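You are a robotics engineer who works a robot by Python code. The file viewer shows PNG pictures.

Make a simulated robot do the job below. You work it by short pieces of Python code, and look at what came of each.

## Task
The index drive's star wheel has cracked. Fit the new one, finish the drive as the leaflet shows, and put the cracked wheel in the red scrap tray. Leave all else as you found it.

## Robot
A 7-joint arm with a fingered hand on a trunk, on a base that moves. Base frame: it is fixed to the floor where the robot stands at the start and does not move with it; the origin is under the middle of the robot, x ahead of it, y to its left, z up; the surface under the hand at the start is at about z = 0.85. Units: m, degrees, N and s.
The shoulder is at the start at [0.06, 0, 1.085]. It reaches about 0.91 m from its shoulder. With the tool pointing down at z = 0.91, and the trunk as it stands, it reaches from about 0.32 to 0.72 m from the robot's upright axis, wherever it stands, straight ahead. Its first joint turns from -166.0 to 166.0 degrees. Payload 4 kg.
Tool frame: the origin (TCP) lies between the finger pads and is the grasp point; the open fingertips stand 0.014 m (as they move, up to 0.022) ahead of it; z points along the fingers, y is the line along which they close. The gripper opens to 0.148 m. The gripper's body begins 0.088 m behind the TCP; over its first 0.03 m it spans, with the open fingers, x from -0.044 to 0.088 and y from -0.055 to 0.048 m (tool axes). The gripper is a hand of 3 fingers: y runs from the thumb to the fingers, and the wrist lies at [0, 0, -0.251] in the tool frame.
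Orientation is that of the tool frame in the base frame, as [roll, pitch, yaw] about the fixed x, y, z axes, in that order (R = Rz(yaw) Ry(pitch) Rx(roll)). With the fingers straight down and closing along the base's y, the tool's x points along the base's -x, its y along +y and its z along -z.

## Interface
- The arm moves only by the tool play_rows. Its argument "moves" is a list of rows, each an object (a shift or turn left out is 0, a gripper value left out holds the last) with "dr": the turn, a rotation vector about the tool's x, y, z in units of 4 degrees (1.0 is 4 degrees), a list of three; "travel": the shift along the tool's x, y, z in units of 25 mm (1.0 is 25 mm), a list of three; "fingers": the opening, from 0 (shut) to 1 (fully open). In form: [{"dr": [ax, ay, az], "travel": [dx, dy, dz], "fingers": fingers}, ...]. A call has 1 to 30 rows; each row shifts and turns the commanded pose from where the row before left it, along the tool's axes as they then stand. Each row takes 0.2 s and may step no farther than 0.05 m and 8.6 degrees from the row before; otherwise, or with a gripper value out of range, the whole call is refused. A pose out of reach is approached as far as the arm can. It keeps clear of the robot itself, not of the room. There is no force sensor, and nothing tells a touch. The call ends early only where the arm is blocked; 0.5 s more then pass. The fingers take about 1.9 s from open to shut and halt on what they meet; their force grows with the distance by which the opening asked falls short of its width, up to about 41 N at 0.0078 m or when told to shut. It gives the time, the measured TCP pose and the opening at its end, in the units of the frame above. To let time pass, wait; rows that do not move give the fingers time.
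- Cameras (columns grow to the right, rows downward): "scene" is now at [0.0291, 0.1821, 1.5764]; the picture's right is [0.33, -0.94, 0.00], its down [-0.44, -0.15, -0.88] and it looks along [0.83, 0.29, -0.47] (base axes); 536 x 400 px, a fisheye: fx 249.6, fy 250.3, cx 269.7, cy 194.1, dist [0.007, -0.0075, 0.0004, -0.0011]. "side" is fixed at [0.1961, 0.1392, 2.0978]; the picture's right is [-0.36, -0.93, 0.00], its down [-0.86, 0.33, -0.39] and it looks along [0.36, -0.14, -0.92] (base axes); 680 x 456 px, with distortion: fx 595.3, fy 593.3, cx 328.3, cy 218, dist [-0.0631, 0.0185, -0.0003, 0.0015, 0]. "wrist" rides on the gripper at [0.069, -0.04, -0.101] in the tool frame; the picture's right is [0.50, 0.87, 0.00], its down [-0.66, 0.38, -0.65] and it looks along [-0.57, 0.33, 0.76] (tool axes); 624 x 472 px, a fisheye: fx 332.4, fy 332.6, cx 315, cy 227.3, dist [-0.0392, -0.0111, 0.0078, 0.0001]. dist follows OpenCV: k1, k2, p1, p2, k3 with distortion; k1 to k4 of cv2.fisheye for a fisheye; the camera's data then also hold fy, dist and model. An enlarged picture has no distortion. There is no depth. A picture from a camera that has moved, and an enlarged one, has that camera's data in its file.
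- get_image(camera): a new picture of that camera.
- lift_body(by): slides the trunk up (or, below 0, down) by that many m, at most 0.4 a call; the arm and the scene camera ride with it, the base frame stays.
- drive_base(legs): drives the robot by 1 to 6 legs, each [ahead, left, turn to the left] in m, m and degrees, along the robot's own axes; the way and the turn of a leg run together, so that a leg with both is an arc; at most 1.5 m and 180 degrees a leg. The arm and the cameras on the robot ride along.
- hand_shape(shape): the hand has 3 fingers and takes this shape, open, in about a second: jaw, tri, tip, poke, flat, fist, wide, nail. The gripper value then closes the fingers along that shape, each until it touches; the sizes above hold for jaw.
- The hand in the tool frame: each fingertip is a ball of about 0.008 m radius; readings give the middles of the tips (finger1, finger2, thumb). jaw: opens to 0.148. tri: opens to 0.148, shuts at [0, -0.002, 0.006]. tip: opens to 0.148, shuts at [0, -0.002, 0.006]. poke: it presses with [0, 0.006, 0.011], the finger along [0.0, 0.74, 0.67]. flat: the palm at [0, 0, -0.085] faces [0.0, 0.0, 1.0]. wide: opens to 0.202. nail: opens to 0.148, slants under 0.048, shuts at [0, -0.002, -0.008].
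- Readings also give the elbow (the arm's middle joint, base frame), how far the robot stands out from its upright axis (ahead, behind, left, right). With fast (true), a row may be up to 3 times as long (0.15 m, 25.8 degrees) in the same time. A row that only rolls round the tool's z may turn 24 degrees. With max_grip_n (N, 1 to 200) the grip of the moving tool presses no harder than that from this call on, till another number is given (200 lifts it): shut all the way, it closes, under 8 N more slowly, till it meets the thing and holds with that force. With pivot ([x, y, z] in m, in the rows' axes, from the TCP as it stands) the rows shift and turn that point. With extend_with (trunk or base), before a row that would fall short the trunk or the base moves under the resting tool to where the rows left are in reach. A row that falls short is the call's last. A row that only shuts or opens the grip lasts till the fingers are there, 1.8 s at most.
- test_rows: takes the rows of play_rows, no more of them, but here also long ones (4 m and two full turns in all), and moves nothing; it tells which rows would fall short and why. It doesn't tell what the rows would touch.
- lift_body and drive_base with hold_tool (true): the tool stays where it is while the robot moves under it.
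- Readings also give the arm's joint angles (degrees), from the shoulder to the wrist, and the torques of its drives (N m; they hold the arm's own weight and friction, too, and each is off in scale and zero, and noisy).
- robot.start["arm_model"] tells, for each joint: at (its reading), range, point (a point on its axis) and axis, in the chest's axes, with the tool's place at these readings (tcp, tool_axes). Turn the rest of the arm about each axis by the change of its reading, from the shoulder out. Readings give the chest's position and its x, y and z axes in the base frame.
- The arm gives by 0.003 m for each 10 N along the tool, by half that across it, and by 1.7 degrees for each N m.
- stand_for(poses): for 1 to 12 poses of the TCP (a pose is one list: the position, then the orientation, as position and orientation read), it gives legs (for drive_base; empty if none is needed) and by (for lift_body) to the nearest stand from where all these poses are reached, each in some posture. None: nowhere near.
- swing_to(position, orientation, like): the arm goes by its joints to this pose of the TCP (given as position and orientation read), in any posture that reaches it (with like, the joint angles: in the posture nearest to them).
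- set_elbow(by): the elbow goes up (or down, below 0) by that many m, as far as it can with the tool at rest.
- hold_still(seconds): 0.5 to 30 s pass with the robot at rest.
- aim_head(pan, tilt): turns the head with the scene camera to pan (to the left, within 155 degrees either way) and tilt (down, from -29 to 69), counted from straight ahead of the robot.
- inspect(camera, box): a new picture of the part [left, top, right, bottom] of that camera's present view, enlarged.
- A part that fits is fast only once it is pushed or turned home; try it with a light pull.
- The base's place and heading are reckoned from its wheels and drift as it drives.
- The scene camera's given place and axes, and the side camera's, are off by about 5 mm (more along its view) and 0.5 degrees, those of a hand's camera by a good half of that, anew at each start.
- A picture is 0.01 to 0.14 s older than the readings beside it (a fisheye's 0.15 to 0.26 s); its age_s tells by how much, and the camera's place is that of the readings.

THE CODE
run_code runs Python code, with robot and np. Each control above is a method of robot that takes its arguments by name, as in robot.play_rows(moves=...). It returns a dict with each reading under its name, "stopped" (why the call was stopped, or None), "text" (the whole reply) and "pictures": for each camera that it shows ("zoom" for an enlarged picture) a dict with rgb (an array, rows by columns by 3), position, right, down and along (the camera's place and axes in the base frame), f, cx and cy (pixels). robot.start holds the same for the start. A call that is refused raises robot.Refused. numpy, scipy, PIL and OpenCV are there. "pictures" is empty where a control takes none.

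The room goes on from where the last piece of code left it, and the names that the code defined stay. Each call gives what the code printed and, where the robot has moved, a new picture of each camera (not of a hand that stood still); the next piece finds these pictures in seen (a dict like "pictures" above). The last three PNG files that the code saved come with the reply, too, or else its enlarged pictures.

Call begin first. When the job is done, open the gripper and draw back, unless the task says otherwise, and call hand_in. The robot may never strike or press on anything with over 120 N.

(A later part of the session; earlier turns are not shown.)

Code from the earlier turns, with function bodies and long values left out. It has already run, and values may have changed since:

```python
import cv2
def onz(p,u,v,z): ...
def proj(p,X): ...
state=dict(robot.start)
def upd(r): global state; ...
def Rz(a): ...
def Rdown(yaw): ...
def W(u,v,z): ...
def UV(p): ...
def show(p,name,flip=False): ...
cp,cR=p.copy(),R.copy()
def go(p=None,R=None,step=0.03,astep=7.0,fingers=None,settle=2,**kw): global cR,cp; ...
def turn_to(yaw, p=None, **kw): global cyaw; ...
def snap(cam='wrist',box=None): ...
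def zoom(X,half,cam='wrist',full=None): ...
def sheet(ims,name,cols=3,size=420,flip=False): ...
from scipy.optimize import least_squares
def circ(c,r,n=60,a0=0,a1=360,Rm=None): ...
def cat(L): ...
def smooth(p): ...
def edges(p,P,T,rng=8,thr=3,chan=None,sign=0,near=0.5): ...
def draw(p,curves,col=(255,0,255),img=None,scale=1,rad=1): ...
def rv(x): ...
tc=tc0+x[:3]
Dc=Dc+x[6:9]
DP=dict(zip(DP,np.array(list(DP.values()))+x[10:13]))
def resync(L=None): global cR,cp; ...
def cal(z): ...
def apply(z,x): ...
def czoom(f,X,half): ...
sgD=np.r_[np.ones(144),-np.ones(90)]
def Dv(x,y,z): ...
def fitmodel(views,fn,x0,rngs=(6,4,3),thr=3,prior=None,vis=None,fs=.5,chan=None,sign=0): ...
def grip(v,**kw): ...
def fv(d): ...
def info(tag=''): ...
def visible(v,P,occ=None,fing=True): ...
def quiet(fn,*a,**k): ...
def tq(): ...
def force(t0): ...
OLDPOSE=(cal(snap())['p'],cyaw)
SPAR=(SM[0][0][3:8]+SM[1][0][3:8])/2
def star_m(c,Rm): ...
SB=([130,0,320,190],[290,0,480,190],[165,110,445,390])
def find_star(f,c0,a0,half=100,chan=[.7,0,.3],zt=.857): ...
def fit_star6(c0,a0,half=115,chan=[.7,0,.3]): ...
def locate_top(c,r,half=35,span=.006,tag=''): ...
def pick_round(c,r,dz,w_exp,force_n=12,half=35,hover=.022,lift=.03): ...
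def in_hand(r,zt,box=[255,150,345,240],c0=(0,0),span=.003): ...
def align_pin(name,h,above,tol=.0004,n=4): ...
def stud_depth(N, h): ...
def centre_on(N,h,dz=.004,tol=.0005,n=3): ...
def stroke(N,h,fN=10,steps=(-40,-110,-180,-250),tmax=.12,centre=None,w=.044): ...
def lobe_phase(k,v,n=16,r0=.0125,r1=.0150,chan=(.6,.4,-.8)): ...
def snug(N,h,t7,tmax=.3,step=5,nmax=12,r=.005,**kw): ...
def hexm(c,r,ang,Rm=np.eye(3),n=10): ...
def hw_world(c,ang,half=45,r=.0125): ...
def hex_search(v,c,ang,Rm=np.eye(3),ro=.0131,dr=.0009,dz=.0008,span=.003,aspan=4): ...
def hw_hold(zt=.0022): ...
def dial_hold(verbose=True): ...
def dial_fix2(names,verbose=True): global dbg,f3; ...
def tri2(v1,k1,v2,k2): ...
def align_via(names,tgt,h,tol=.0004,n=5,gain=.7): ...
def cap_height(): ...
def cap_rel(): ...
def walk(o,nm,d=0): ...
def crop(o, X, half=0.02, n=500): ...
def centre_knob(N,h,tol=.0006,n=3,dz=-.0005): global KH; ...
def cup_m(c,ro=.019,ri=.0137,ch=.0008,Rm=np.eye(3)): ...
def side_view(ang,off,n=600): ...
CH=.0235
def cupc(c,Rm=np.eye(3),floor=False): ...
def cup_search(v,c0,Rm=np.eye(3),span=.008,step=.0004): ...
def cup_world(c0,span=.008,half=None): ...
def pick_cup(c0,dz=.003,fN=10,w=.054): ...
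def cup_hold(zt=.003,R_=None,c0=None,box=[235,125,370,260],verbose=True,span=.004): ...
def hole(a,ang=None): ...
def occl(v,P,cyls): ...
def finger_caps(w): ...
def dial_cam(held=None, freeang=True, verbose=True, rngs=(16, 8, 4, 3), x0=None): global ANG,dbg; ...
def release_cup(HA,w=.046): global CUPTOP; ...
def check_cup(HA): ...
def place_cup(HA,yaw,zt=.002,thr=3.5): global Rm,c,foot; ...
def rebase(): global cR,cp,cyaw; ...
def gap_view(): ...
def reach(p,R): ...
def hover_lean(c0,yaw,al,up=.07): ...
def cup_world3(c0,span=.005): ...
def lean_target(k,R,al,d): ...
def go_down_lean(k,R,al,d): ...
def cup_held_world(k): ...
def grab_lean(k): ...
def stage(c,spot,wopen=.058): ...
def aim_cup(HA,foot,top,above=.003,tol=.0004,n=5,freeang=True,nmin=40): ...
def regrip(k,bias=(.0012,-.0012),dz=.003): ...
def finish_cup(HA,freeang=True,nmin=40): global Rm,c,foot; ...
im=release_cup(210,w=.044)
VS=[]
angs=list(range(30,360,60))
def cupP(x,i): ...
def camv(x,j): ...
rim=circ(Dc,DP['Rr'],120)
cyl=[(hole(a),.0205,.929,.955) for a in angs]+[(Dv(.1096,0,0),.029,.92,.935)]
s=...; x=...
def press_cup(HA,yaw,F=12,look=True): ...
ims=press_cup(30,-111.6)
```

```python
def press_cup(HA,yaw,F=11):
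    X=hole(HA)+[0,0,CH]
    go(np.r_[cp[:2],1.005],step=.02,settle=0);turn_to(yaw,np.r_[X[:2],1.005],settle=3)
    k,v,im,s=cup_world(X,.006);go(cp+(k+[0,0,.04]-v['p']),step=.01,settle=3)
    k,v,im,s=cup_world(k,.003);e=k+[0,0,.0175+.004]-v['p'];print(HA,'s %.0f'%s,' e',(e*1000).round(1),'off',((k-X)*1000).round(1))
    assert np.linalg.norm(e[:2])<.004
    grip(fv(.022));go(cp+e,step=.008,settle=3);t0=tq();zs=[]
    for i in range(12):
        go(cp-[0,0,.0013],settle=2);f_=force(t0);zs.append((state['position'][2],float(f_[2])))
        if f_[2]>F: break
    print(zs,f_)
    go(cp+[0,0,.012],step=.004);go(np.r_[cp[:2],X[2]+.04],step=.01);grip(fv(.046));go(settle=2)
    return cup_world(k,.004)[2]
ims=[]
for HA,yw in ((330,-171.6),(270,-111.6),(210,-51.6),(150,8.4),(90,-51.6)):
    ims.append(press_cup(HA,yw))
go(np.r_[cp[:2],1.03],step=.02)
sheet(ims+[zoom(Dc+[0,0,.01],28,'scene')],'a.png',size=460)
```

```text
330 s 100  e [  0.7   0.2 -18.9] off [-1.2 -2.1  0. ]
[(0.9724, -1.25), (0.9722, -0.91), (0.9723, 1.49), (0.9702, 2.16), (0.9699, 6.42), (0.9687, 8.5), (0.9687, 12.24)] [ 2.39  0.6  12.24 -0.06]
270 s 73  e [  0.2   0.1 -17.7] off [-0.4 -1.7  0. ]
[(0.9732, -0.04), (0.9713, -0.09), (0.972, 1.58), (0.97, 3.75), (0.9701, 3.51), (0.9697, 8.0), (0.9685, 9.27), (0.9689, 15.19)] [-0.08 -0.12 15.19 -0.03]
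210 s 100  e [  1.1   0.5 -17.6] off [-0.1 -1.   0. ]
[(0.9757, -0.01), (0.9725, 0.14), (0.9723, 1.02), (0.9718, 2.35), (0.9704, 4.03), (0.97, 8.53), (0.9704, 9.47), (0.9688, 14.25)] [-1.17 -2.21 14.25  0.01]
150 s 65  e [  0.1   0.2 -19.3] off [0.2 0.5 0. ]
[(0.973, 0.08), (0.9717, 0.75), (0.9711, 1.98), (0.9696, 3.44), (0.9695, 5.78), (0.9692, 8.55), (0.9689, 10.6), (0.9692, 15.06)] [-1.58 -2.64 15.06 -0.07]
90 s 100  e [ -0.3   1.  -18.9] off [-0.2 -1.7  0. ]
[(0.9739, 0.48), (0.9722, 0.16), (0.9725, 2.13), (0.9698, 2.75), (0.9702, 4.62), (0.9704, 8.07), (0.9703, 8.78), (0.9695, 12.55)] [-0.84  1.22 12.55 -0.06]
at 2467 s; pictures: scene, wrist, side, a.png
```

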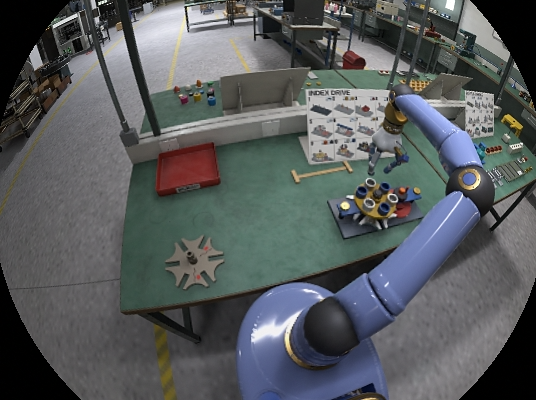

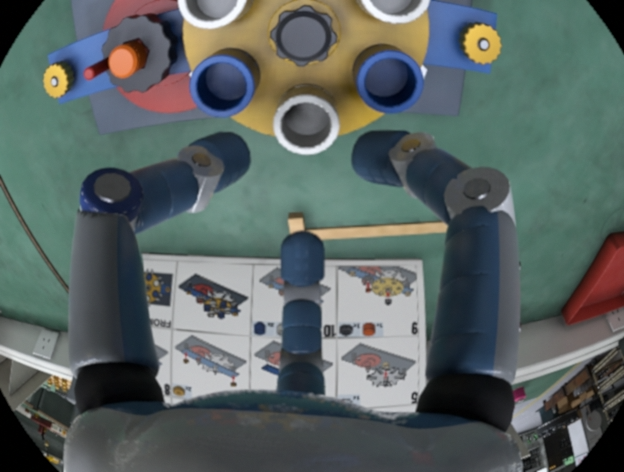

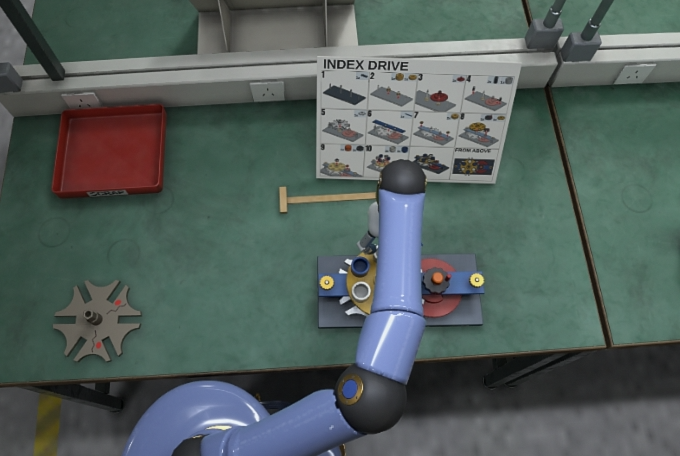

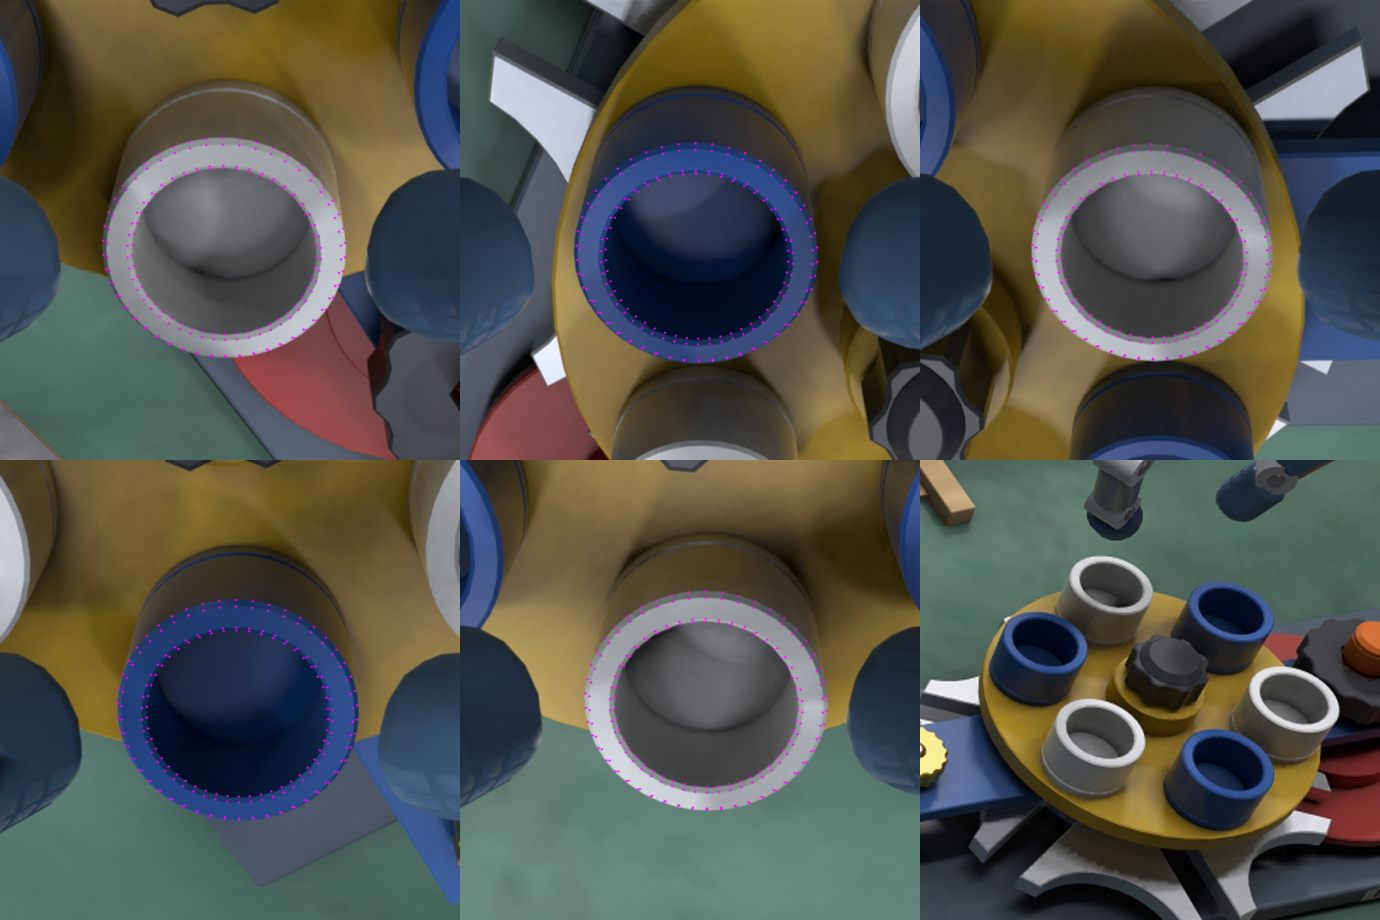

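```python
go(np.r_[cp[:2],1.10],step=.02,settle=0)
turn_to(-47,W(.62,.56,1.10));grip(1.0);go(settle=2)
T0=cal(snap());TC=W(.875,.67,.86);Tz1=czoom(T0,TC,130)
Ts=zoom(TC,48,'scene');Td=zoom(TC,75,'side')
show(Tz1,'a.png');show(Ts,'b.png');show(Td,'c.png')
```

```text
at 2475 s; pictures: scene, wrist, side, a.png, b.png, c.png
```

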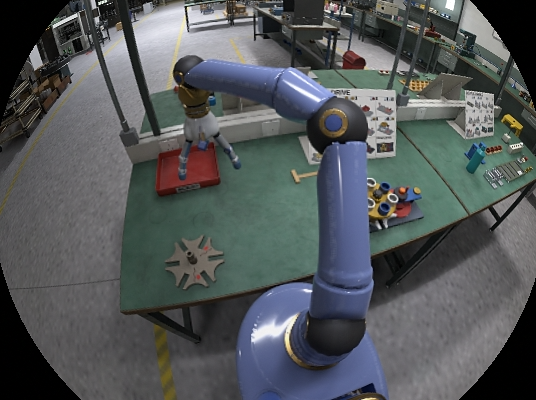

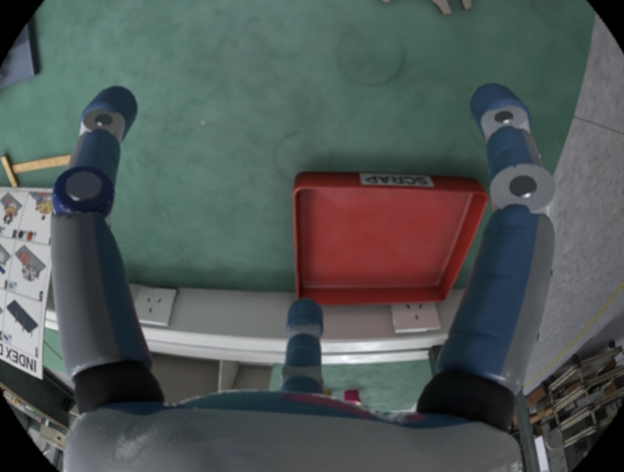

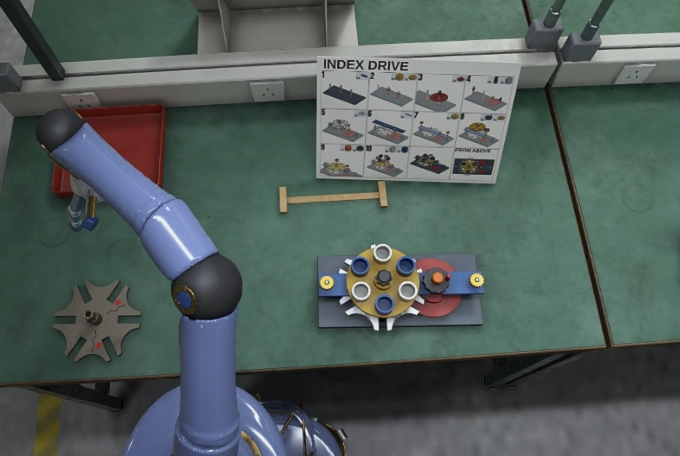

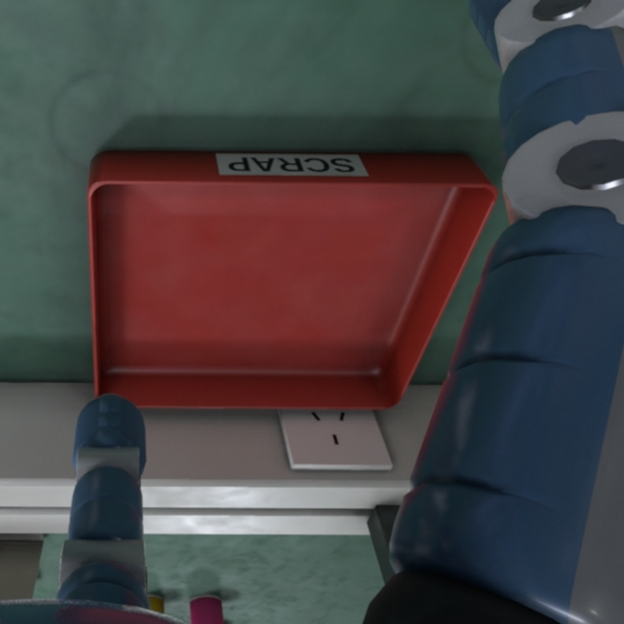

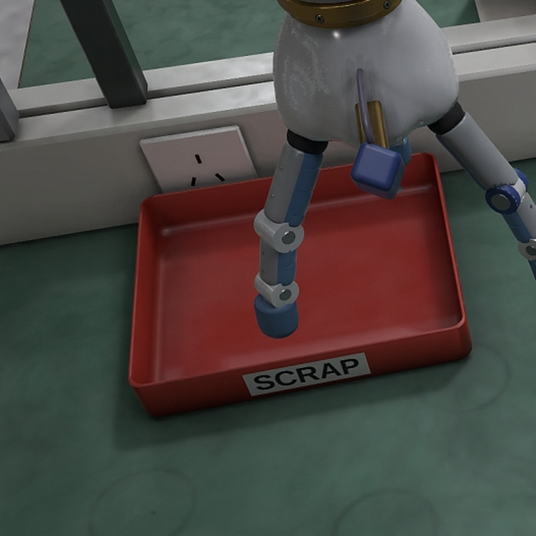

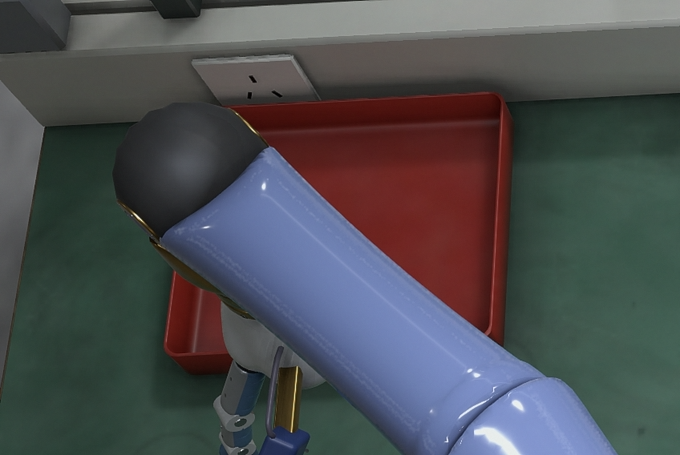

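```python
for u_,v_ in ((110,152),(455,154)): print('bottom',UV(onz(Tz1,u_,v_,.849)))
for h in (.88,.885,.89,.895):
    print(h,[UV(onz(Tz1,u_,v_,h))[:2].round(4).tolist() for u_,v_ in ((120,181),(460,184),(89,220),(95,380),(170,408),(370,409),(480,232),(410,385))])
go(W(.66,.67,1.03),step=.02,settle=3);T1=cal(snap());Tz2=czoom(T1,TC,160);show(Tz2,'a.png');info()
```

```text
bottom [0.7584 0.5555 0.849 ]
bottom [0.7584 0.7784 0.849 ]
0.88 [[0.7599, 0.5623], [0.7607, 0.7701], [0.7898, 0.5424], [0.952, 0.5416], [0.9892, 0.604], [0.9896, 0.7736], [0.798, 0.7961], [0.9569, 0.7979]]
0.885 [[0.7565, 0.5623], [0.7574, 0.7669], [0.786, 0.5427], [0.9457, 0.542], [0.9823, 0.6034], [0.9827, 0.7704], [0.7941, 0.7926], [0.9505, 0.7943]]
0.89 [[0.7532, 0.5624], [0.754, 0.7637], [0.7822, 0.5431], [0.9394, 0.5423], [0.9754, 0.6028], [0.9757, 0.7672], [0.7901, 0.789], [0.9441, 0.7907]]
0.895 [[0.7498, 0.5625], [0.7507, 0.7606], [0.7784, 0.5435], [0.933, 0.5427], [0.9685, 0.6022], [0.9688, 0.7639], [0.7862, 0.7854], [0.9377, 0.7871]]
 lag [ 1.6  2.4 -0.6] dyaw 0.1 w 0.1479 tq [0.57, -27.68, 4.8, -5.2, 0.11, -0.06, -0.06] q7 -10.9
at 2477 s; pictures: scene, wrist, side, a.png
```

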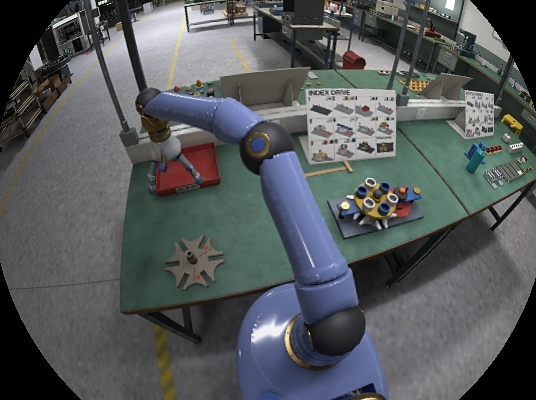

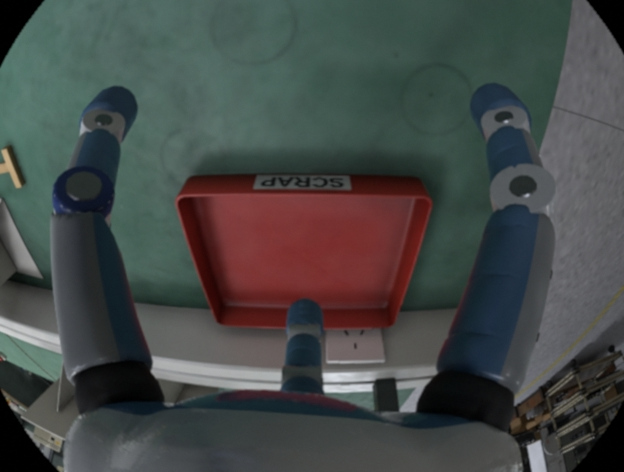

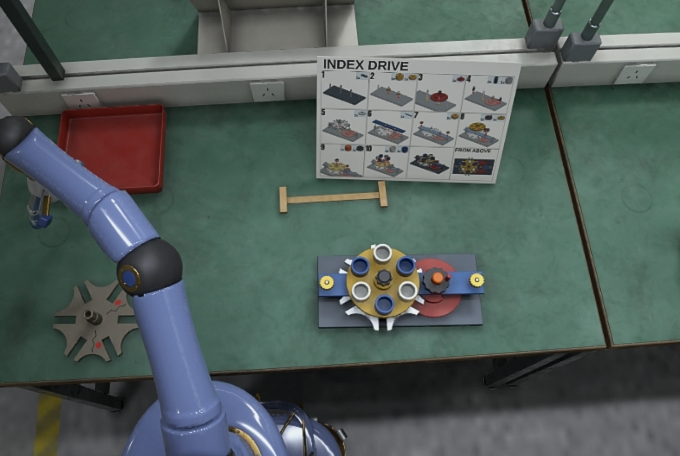

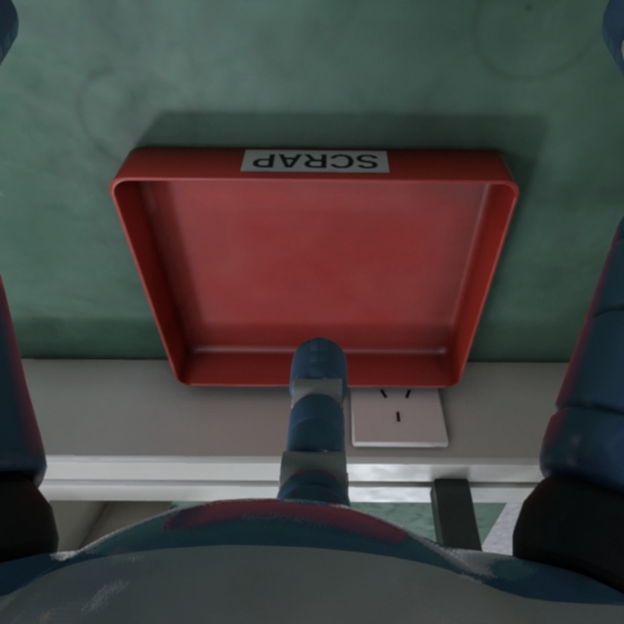

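```python
for u_,v_ in ((150,147),(490,150)): print('bottom',UV(onz(Tz2,u_,v_,.849)))
for h in (.88,.885,.89):
    print(h,[UV(onz(Tz2,u_,v_,h))[:2].round(4).tolist() for u_,v_ in ((150,179),(480,182),(122,220),(171,360),(220,386),(420,388),(508,230),(468,360))])
print(OLDPOSE,UV(OLDPOSE[0]))
print(state['chest position'],state['robot x, y, heading'],{k:v for k,v in state.items() if 'stand' in k or 'trunk' in k or 'out' in k})
print(SPAR,SB)
```

```text
bottom [0.7582 0.5584 0.849 ]
bottom [0.7589 0.7826 0.849 ]
0.88 [[0.7621, 0.5662], [0.7628, 0.7699], [0.7951, 0.54], [0.9526, 0.5396], [0.993, 0.5763], [0.9948, 0.7604], [0.8019, 0.7964], [0.9504, 0.7966]]
0.885 [[0.7586, 0.5684], [0.7593, 0.7681], [0.7909, 0.5428], [0.9453, 0.5424], [0.9849, 0.5783], [0.9867, 0.7588], [0.7976, 0.794], [0.9432, 0.7943]]
0.89 [[0.755, 0.5707], [0.7558, 0.7663], [0.7867, 0.5455], [0.938, 0.5452], [0.9768, 0.5803], [0.9785, 0.7572], [0.7933, 0.7917], [0.9359, 0.792]]
(array([0.6388, 0.5057, 0.9038]), -20) [0.4583 0.6736 0.9038]
[0.1994, 0.3542, 1.0851] [0.2006, 0.3503, -17.8] {"joints allow a turn about the tool's z of": [200.0, -170.0], 'trunk travel left (down, up)': [-0.52, 0.07], 'stands out': [0.666, 0.344, 0.364, 0.322]}
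[0.0089 0.046  0.0951 0.0371 0.1105] ([130, 0, 320, 190], [290, 0, 480, 190], [165, 110, 445, 390])
at 2477 s; pictures: none, as the robot has not moved
```

```python
TRAY=dict(u0=.7585,u1=.986,v0=.5425,v1=.794,z=.885)
go(W(.52,.47,1.05),step=.025,settle=2);grip(fv(.06))
r=robot.aim_head(pan=55,tilt=66);upd(r)
s=snap('scene');img=s['rgb'].copy()
pts=[np.array([W(.085+.35*np.cos(t),.59+.35*np.sin(t),0.0) for t in np.linspace(0,2*np.pi,90)])]
img=draw(s,pts,col=(255,0,255),img=img,rad=.8);show(cv2.resize(img,None,fx=2,fy=2),'a.png')
show(snap('side',[0,300,330,456]),'b.png')
```

```text
at 2484 s; pictures: scene, wrist, side, a.png, b.png
```

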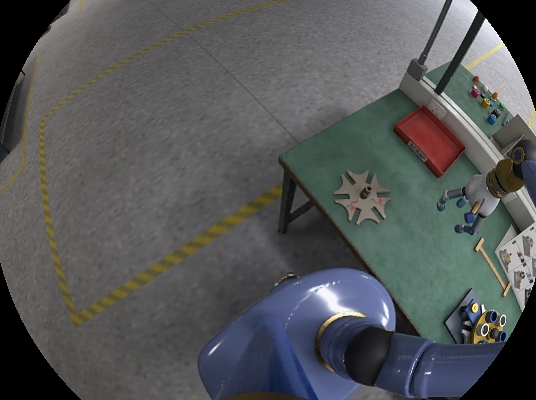

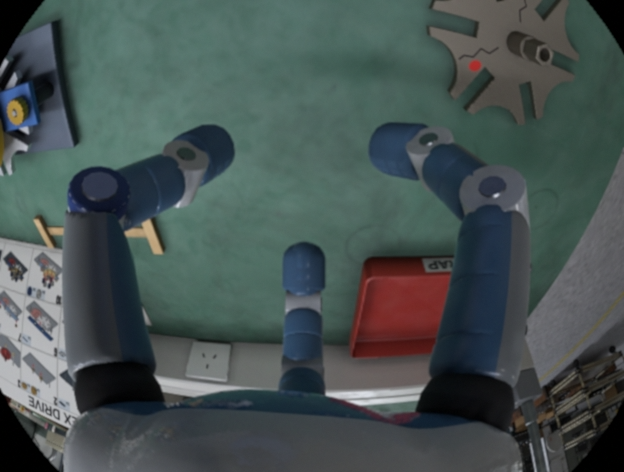

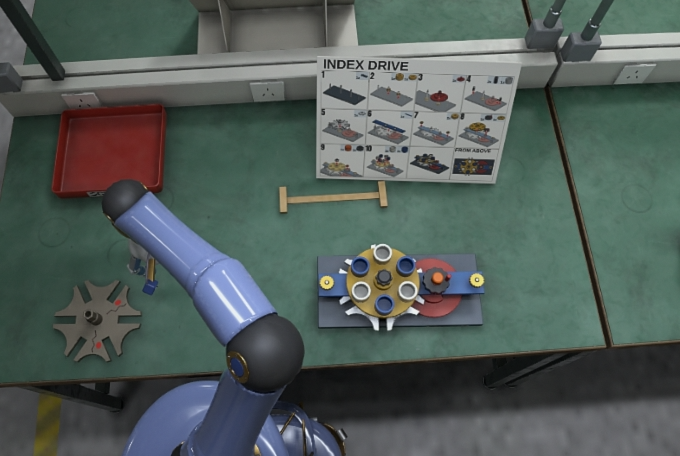

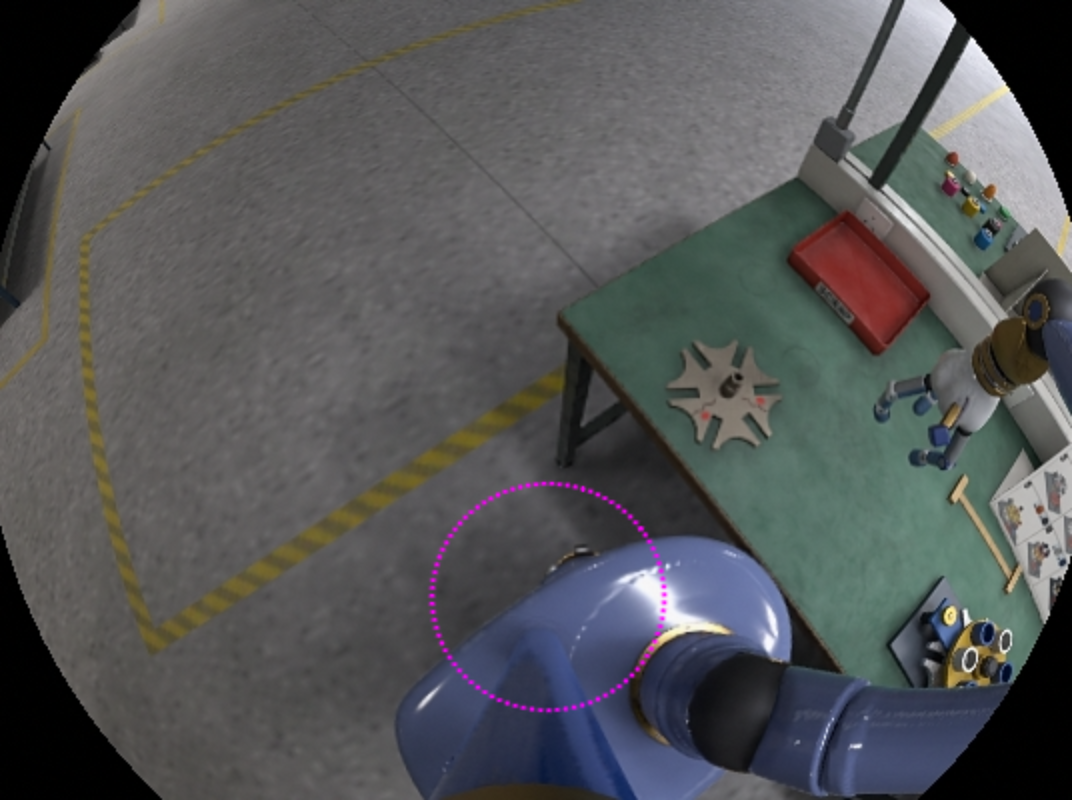

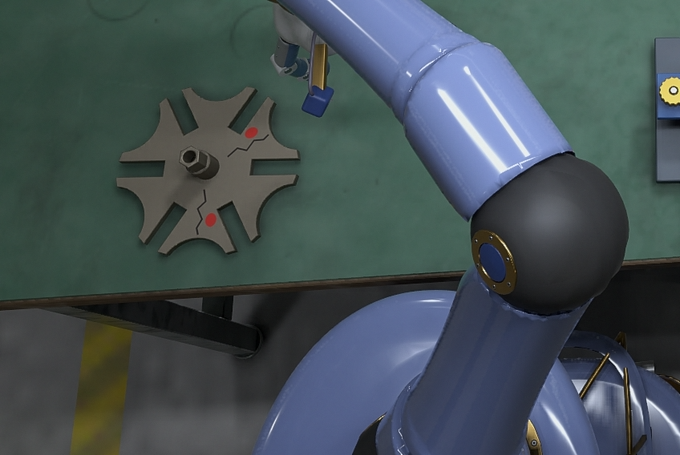

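```python
r=robot.drive_base(legs=[[-.006,0,0],[0,.19,0]]);upd(r);print(r['stopped']);rebase()
upd(robot.aim_head(pan=0,tilt=52))
for d in ([0,0,.01],[.01,0,0],[-.01,0,-.01]): go(cp+d)
resync()
turn_to(-47,W(.53,.674,1.03),settle=3)
f=cal(snap());oc=W(.458,.674,.857)
a0s=[]
for a0 in (-20-30,-20,-20+15,-20-15):
    c_,a_,im,q=find_star(f,oc,a0,half=150,chan=[.8,-.5,.1]);a0s.append((q,a_,c_,im))
q,OA,OC,im=max(a0s,key=lambda t:t[0]);show(im,'a.png');print(q,OA,OC,UV(OC))
```

```text
None
base [0.2516, 0.5404, -18.2] [0.0785 0.5909 0.    ] cp [0.6904 0.4716 1.0503] yaw -47.2
resync 3 [-0.5     0.3333 -0.2   ] [0. 0. 0.]
fit n 195 med 0.16 inl 1.00 [  0.6405   0.5059 -50.4147]
 share of outline found 1.00 [0.4599 0.6743 0.857 ] -50.414731638946954
fit n 19 med 0.96 inl 0.53 [  0.6566   0.5084 -40.8032]
 share of outline found 0.09 [0.4745 0.6815 0.857 ] -40.8031570430844
fit n 17 med 0.38 inl 1.00 [ 0.6404  0.5059 -8.8785]
 share of outline found 0.09 [0.4598 0.6743 0.857 ] -8.878540517748357
fit n 19 med 0.31 inl 0.95 [  0.6404   0.5059 -31.8913]
 share of outline found 0.09 [0.4598 0.6742 0.857 ] -31.891256372496937
1.0 -50.414731638946954 [0.6405 0.5059 0.857 ] [0.4599 0.6743 0.857 ]
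at 2491 s; pictures: scene, wrist, side, a.png
```

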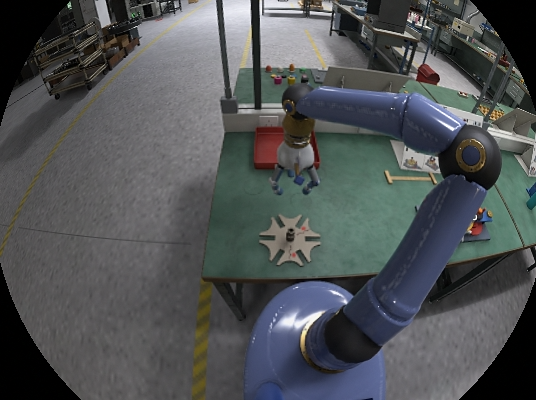

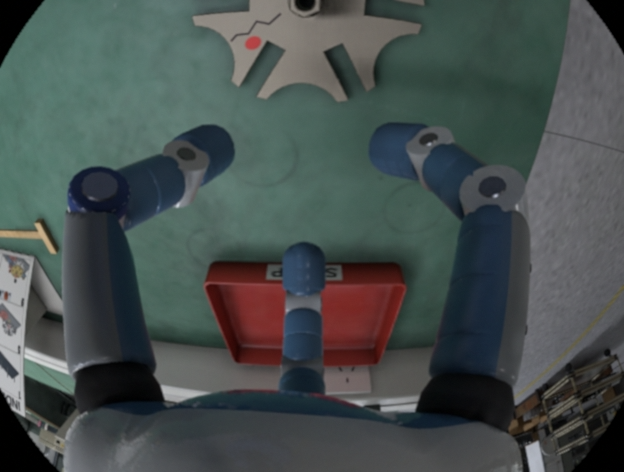

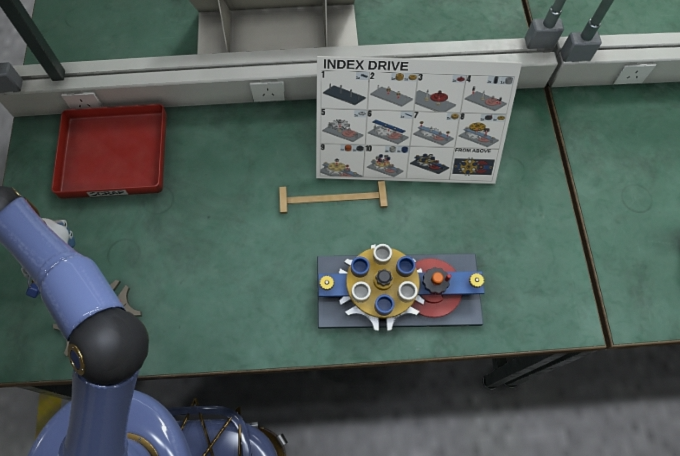

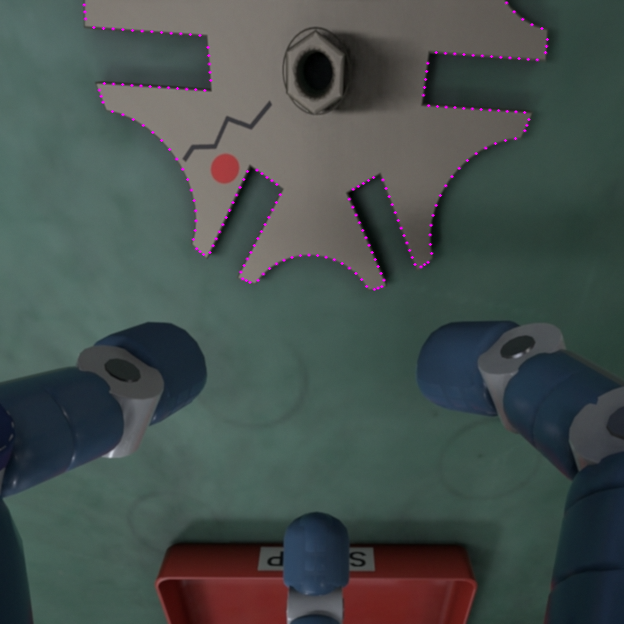

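```python
def Rlean(yaw,al):
    a=np.radians(yaw+30);d=np.array([np.cos(a),np.sin(a),0]);return rv(np.radians(al)*np.cross([0,0,-1.],d))@Rdown(yaw)
def short(t): return t.split('\n')[0][:230]
for al in (17,20,23):
    for dz in (0,.06):
        R_=Rlean(-41.8,al);print(al,dz,R_[:,2].round(2),short(reach(W(.866,.668,.907+dz),R_)))
for al in (20,):
    for yw in (-20.4,39.6,-80.4):
        R_=Rlean(yw,al);print('pick',yw,short(reach(np.r_[OC[:2],.904],R_)),'|',short(reach(np.r_[OC[:2],.97]-.02*R_[:,2],R_)))
z=zoom(np.r_[OC[:2],.885],14,'scene');img=z['rgb'].copy()
for h in (.857,.89,.895,.91): img=draw(z,[circ(np.r_[OC[:2],h],.0135,30)],img=img,rad=1)
show(img,'a.png')
```

```text
17 0 [ 0.29 -0.06 -0.96] every row is in reach
17 0.06 [ 0.29 -0.06 -0.96] would fall short: row 2 (row 2: the arm is stretched; short by 0.006 m and 0.0 degrees; the last pose is in reach with the trunk moved by 0.05 m; with extend_with the robot looks for a place from which the rows are in reach)
20 0 [ 0.33 -0.07 -0.94] every row is in reach
20 0.06 [ 0.33 -0.07 -0.94] every row is in reach
23 0 [ 0.38 -0.08 -0.92] every row is in reach
23 0.06 [ 0.38 -0.08 -0.92] every row is in reach
pick -20.4 would fall short: row 1 (row 1: joint 4 at its end (1 is at the shoulder); short by 0.003 m and 1.0 degrees; the last pose is in reach with the trunk moved by -0.05 m; with extend_with the robot looks for a place from which the ro | every row is in reach
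pick 39.6 every row is in reach | every row is in reach
pick -80.4 every row is in reach | every row is in reach
at 2491 s; pictures: scene, wrist, side, a.png
```

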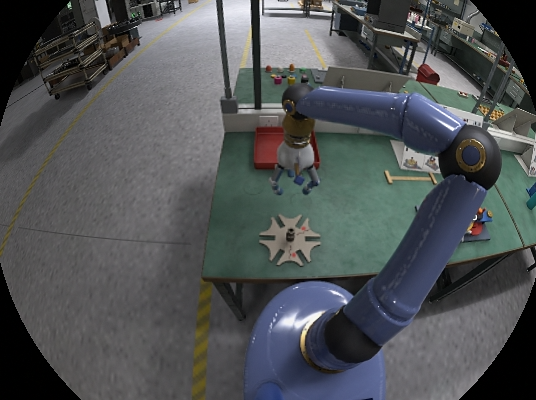

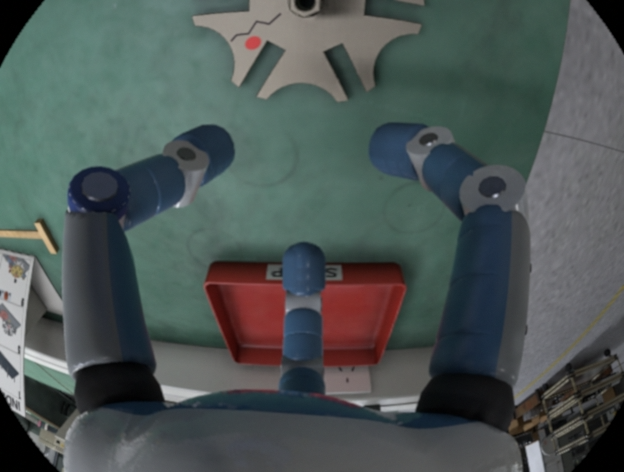

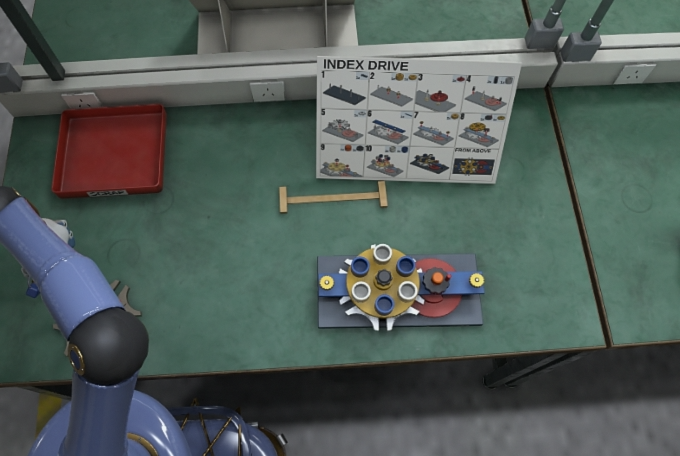

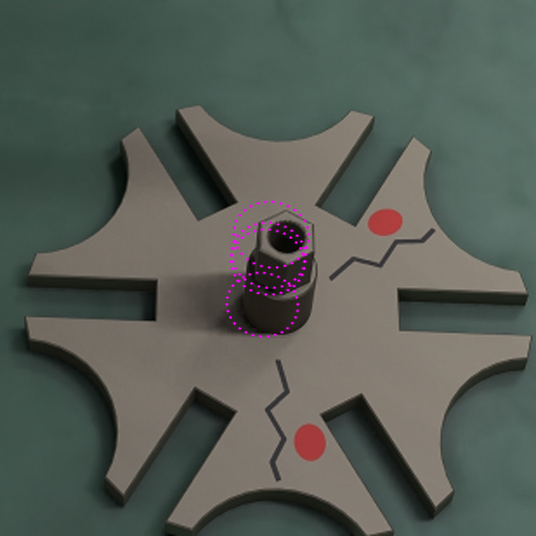

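```python
RL=Rlean(-80.4,20);cyaw=-80.4
def hubtcp(c,z,R_): return np.r_[c[:2],z]-R_@np.array([0,-.0015,.006])
tgt=hubtcp(OC,.897,RL)
go(tgt+[0,0,.09],RL,step=.02,astep=5);go(tgt+[0,0,.045],step=.015,settle=3);info()
for i in range(3):
    x,im,v=fit_star6(OC,OA,half=150,chan=[.8,-.5,.1]);print(x)
    c_,a_,im,q=find_star(cal(snap()),OC,OA,half=150,chan=[.8,-.5,.1]);assert q>.7
    e=hubtcp(c_,.897,RL)+[0,0,.045]-v['p'];print('e',(e*1000).round(1))
    if np.linalg.norm(e)<.0012: break
    go(cp+.8*e,settle=3)
OC=c_
show(im,'a.png');show(zoom(np.r_[OC[:2],.92],35,'scene'),'b.png')
```

```text
lag [2.5 1.1 4.5] dyaw -0.0 w 0.0602 tq [-0.05, 6.29, -0.89, -6.13, -0.1, 0.0, -0.03] q7 11.9
fit n 206 med 0.32 inl 0.97 [  0.641    0.504    0.8575 -50.3491   0.1442  -0.0639]
[  0.641    0.504    0.8575 -50.3491   0.1442  -0.0639]
fit n 201 med 0.49 inl 0.91 [  0.6412   0.5038 -50.3857]
 share of outline found 0.94 [0.4612 0.6725 0.857 ] -50.385658726127666
e [-1.9 -3.9 -4.3]
fit n 187 med 0.27 inl 0.96 [  0.6397   0.5039   0.8573 -50.4016   0.1272  -0.0143]
[  0.6397   0.5039   0.8573 -50.4016   0.1272  -0.0143]
fit n 187 med 0.31 inl 0.93 [  0.6398   0.5038 -50.423 ]
 share of outline found 0.94 [0.4598 0.6721 0.857 ] -50.42296357761328
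e [ 0.8 -0.6  0.3]
at 2495 s; pictures: scene, wrist, side, a.png, b.png
```

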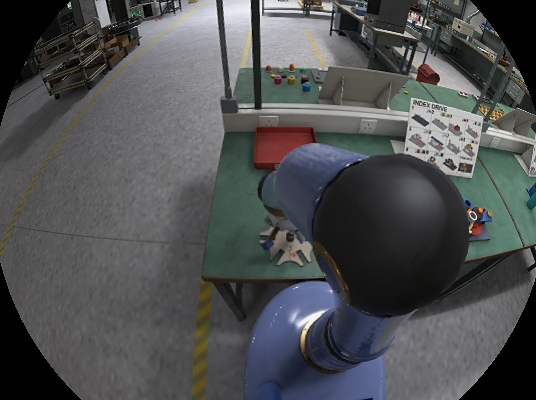

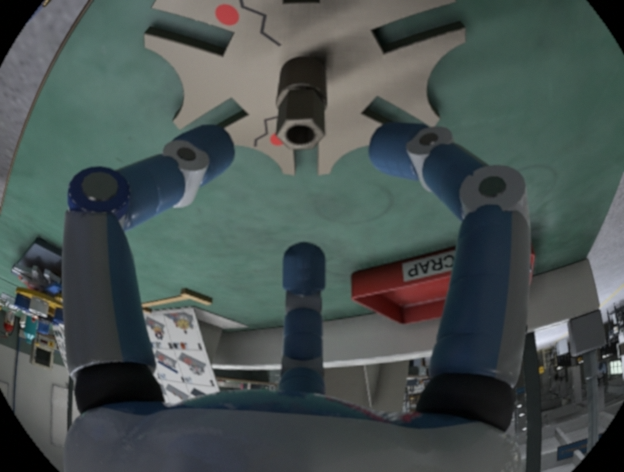

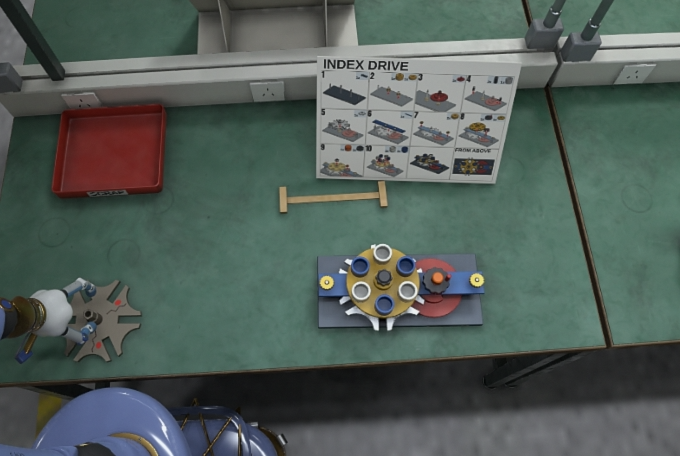

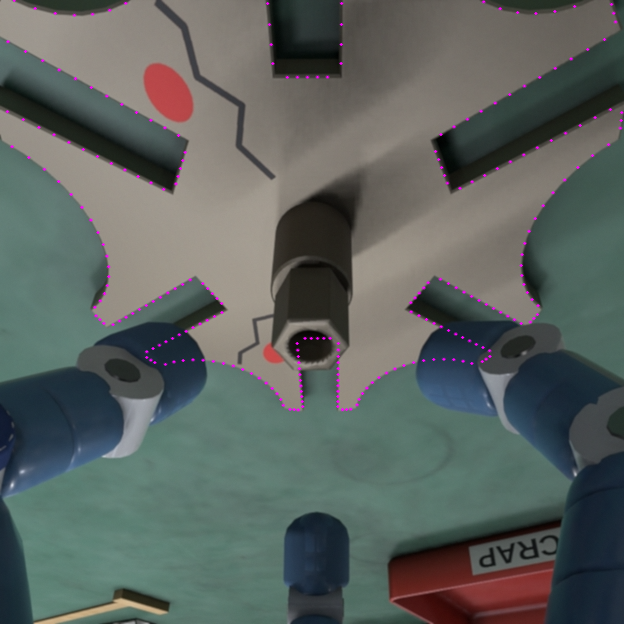

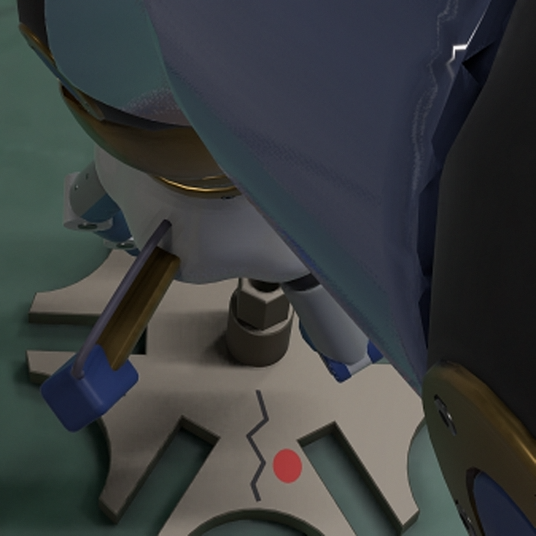

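```python
go(cp-[0,0,.045],step=.008,settle=3);info()
for i in range(3):
    f=cal(snap());c_,a_,im,q=find_star(f,OC,OA,half=170,chan=[.8,-.5,.1]);assert q>.6
    e=hubtcp(c_,.897,RL)-f['p'];print('e',(e*1000).round(1))
    assert np.linalg.norm(e)<.008
    if np.linalg.norm(e)<.0012: break
    go(cp+.8*e,settle=3)
pre=snap('wrist',[200,90,420,310])
grip(0,max_grip_n=30);print(state['grip_width'],state['fingertips']);assert .012<state['grip_width']<.03
x,im1,v=fit_star6(OC,OA,half=170,chan=[.8,-.5,.1])
go(cp+[0,0,.015],step=.004,settle=3);print(state['grip_width'],state['fingertips'])
x,im2,v=fit_star6(x[:3]+[0,0,.015],x[3],half=170,chan=[.8,-.5,.1]);print(x)
sheet([pre,im1,im2],'a.png',size=460)
```

```text
lag [ 0.6 -0.   1.1] dyaw -0.0 w 0.0602 tq [0.22, 10.71, -1.31, -4.77, 0.02, -0.12, -0.08] q7 3.3
fit n 129 med 0.60 inl 0.73 [  0.6414   0.5039 -50.3033]
 share of outline found 0.75 [0.4613 0.6726 0.857 ] -50.30325922640273
e [2.1 1.1 2.3]
fit n 126 med 0.90 inl 0.52 [  0.6413   0.5034 -50.5306]
 share of outline found 0.70 [0.4614 0.6722 0.857 ] -50.53057546365461
e [-0.2 -1.5 -0.9]
fit n 133 med 0.42 inl 0.86 [  0.6399   0.5039 -50.5068]
 share of outline found 0.75 [0.46   0.6722 0.857 ] -50.50683965774058
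e [-0.4 -0.3  0.6]
0.019 [[0.0131, 0.0072, 0.0055], [-0.0121, 0.0062, 0.0051], [-0.0001, -0.0184, 0.0051]]
fit n 128 med 0.40 inl 0.83 [  0.6392   0.5033   0.8568 -50.2674   0.2475  -0.3487]
0.0189 [[0.0134, 0.0078, 0.0064], [-0.0082, 0.007, 0.005], [-0.0001, -0.0184, 0.0051]]
fit n 136 med 0.28 inl 0.90 [  0.6409   0.498    0.8721 -47.4146  -8.9332  -2.8816]
[  0.6409   0.498    0.8721 -47.4146  -8.9332  -2.8816]
at 2503 s; pictures: scene, wrist, side, a.png
```

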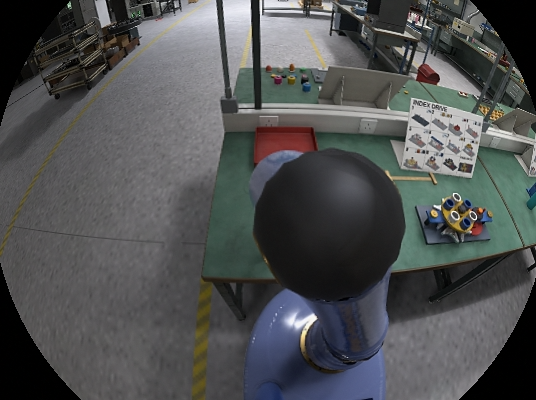

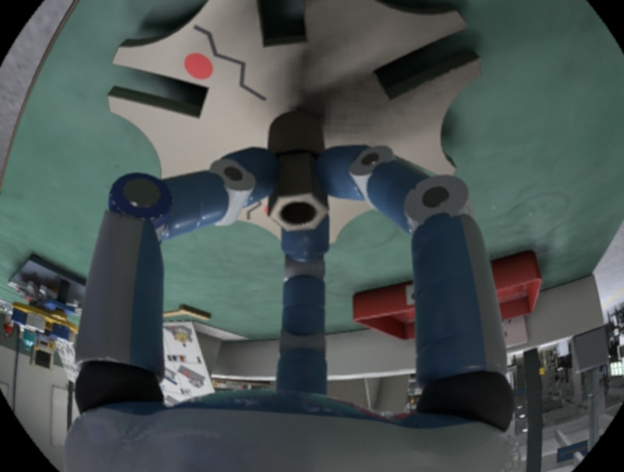

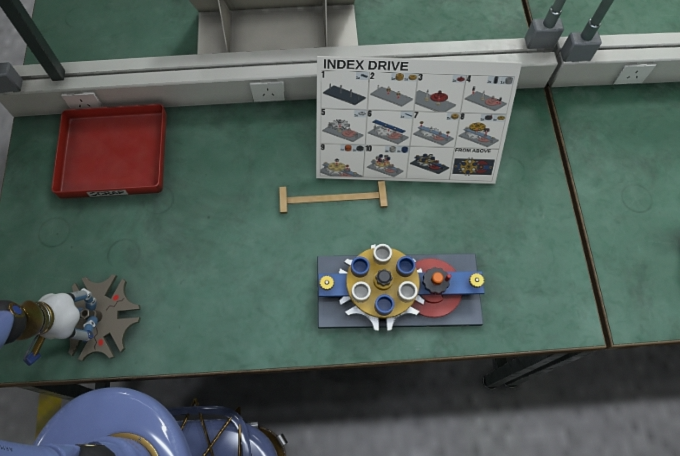

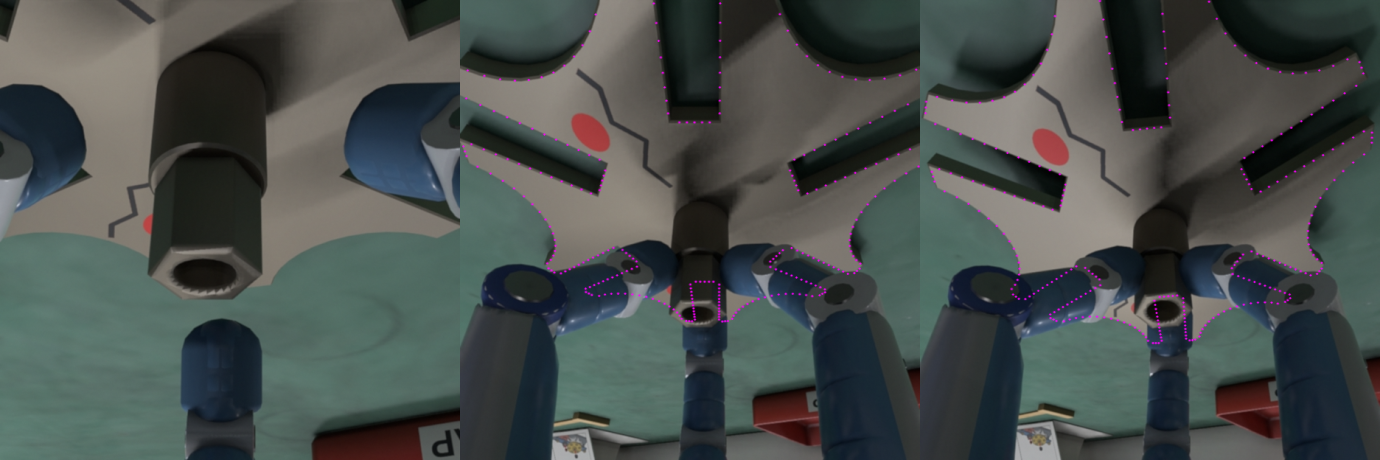

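```python
def wheel6(x,d=(0,0,0),half=170):
    f=cal(snap());c0=x[:3]+np.array(d);v=czoom(f,c0,half);v['w']=state['grip_width']
    mk=lambda x:star_m(np.array(x[:3]),rv(np.radians([x[4],x[5],0]))@Rz(x[3]))
    x=quiet(fitmodel,[v],mk,list(c0)+list(x[3:6]),(25,12,6,3),prior=[.02,.02,.01,10,6,6],chan=[.8,-.5,.1],sign=-1,vis=lambda v,P:visible(v,P,{}),fs=1.5)
    P,T=cat(mk(x));n_=(edges(v,P,T,2,3,chan=[.8,-.5,.1],sign=-1)[2]&visible(v,P,{})).sum()
    Rw=rv(np.radians([x[4],x[5],0]))@Rz(x[3]);low=(P-.008*Rw[:,2])[:,2].min()
    print('  wheel',UV(x[:3]).round(4),'ang %.1f'%x[3],'tilt %.1f'%np.hypot(x[4],x[5]),x[4:].round(1),'n',n_,'lowest %.4f'%low,'tips',state['fingertips'])
    return np.array(x),draw(v,mk(x),rad=1.2),v
xw=np.array(x);ims=[]
for i in range(4):
    go(cp+[0,0,.006],step=.003,settle=3);xw,im,v=wheel6(xw,(0,0,.006));ims.append(im)
sheet(ims[1:],'a.png',size=460)
```

```text
wheel [0.4636 0.6663 0.8797] ang -48.1 tilt 10.0 [-9.3 -3.5] n 125 lowest 0.8557 tips [[0.0134, 0.0078, 0.0064], [-0.0082, 0.007, 0.005], [-0.0001, -0.0184, 0.0051]]
  wheel [0.4641 0.6661 0.8862] ang -48.6 tilt 10.1 [-9.4 -3.7] n 122 lowest 0.8619 tips [[0.0134, 0.0078, 0.0064], [-0.0101, 0.0069, 0.0051], [-0.0001, -0.0184, 0.0051]]
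  wheel [0.4634 0.6675 0.8904] ang -48.7 tilt 10.2 [-9.5 -3.8] n 116 lowest 0.8660 tips [[0.0134, 0.0078, 0.0064], [-0.0099, 0.0056, 0.0048], [-0.0001, -0.0184, 0.0051]]
  wheel [0.4644 0.6668 0.8973] ang -49.4 tilt 10.4 [-9.6 -4. ] n 118 lowest 0.8724 tips [[0.0122, 0.0076, 0.006], [-0.0099, 0.0056, 0.0048], [-0.0001, -0.0184, 0.0051]]
at 2508 s; pictures: scene, wrist, side, a.png
```

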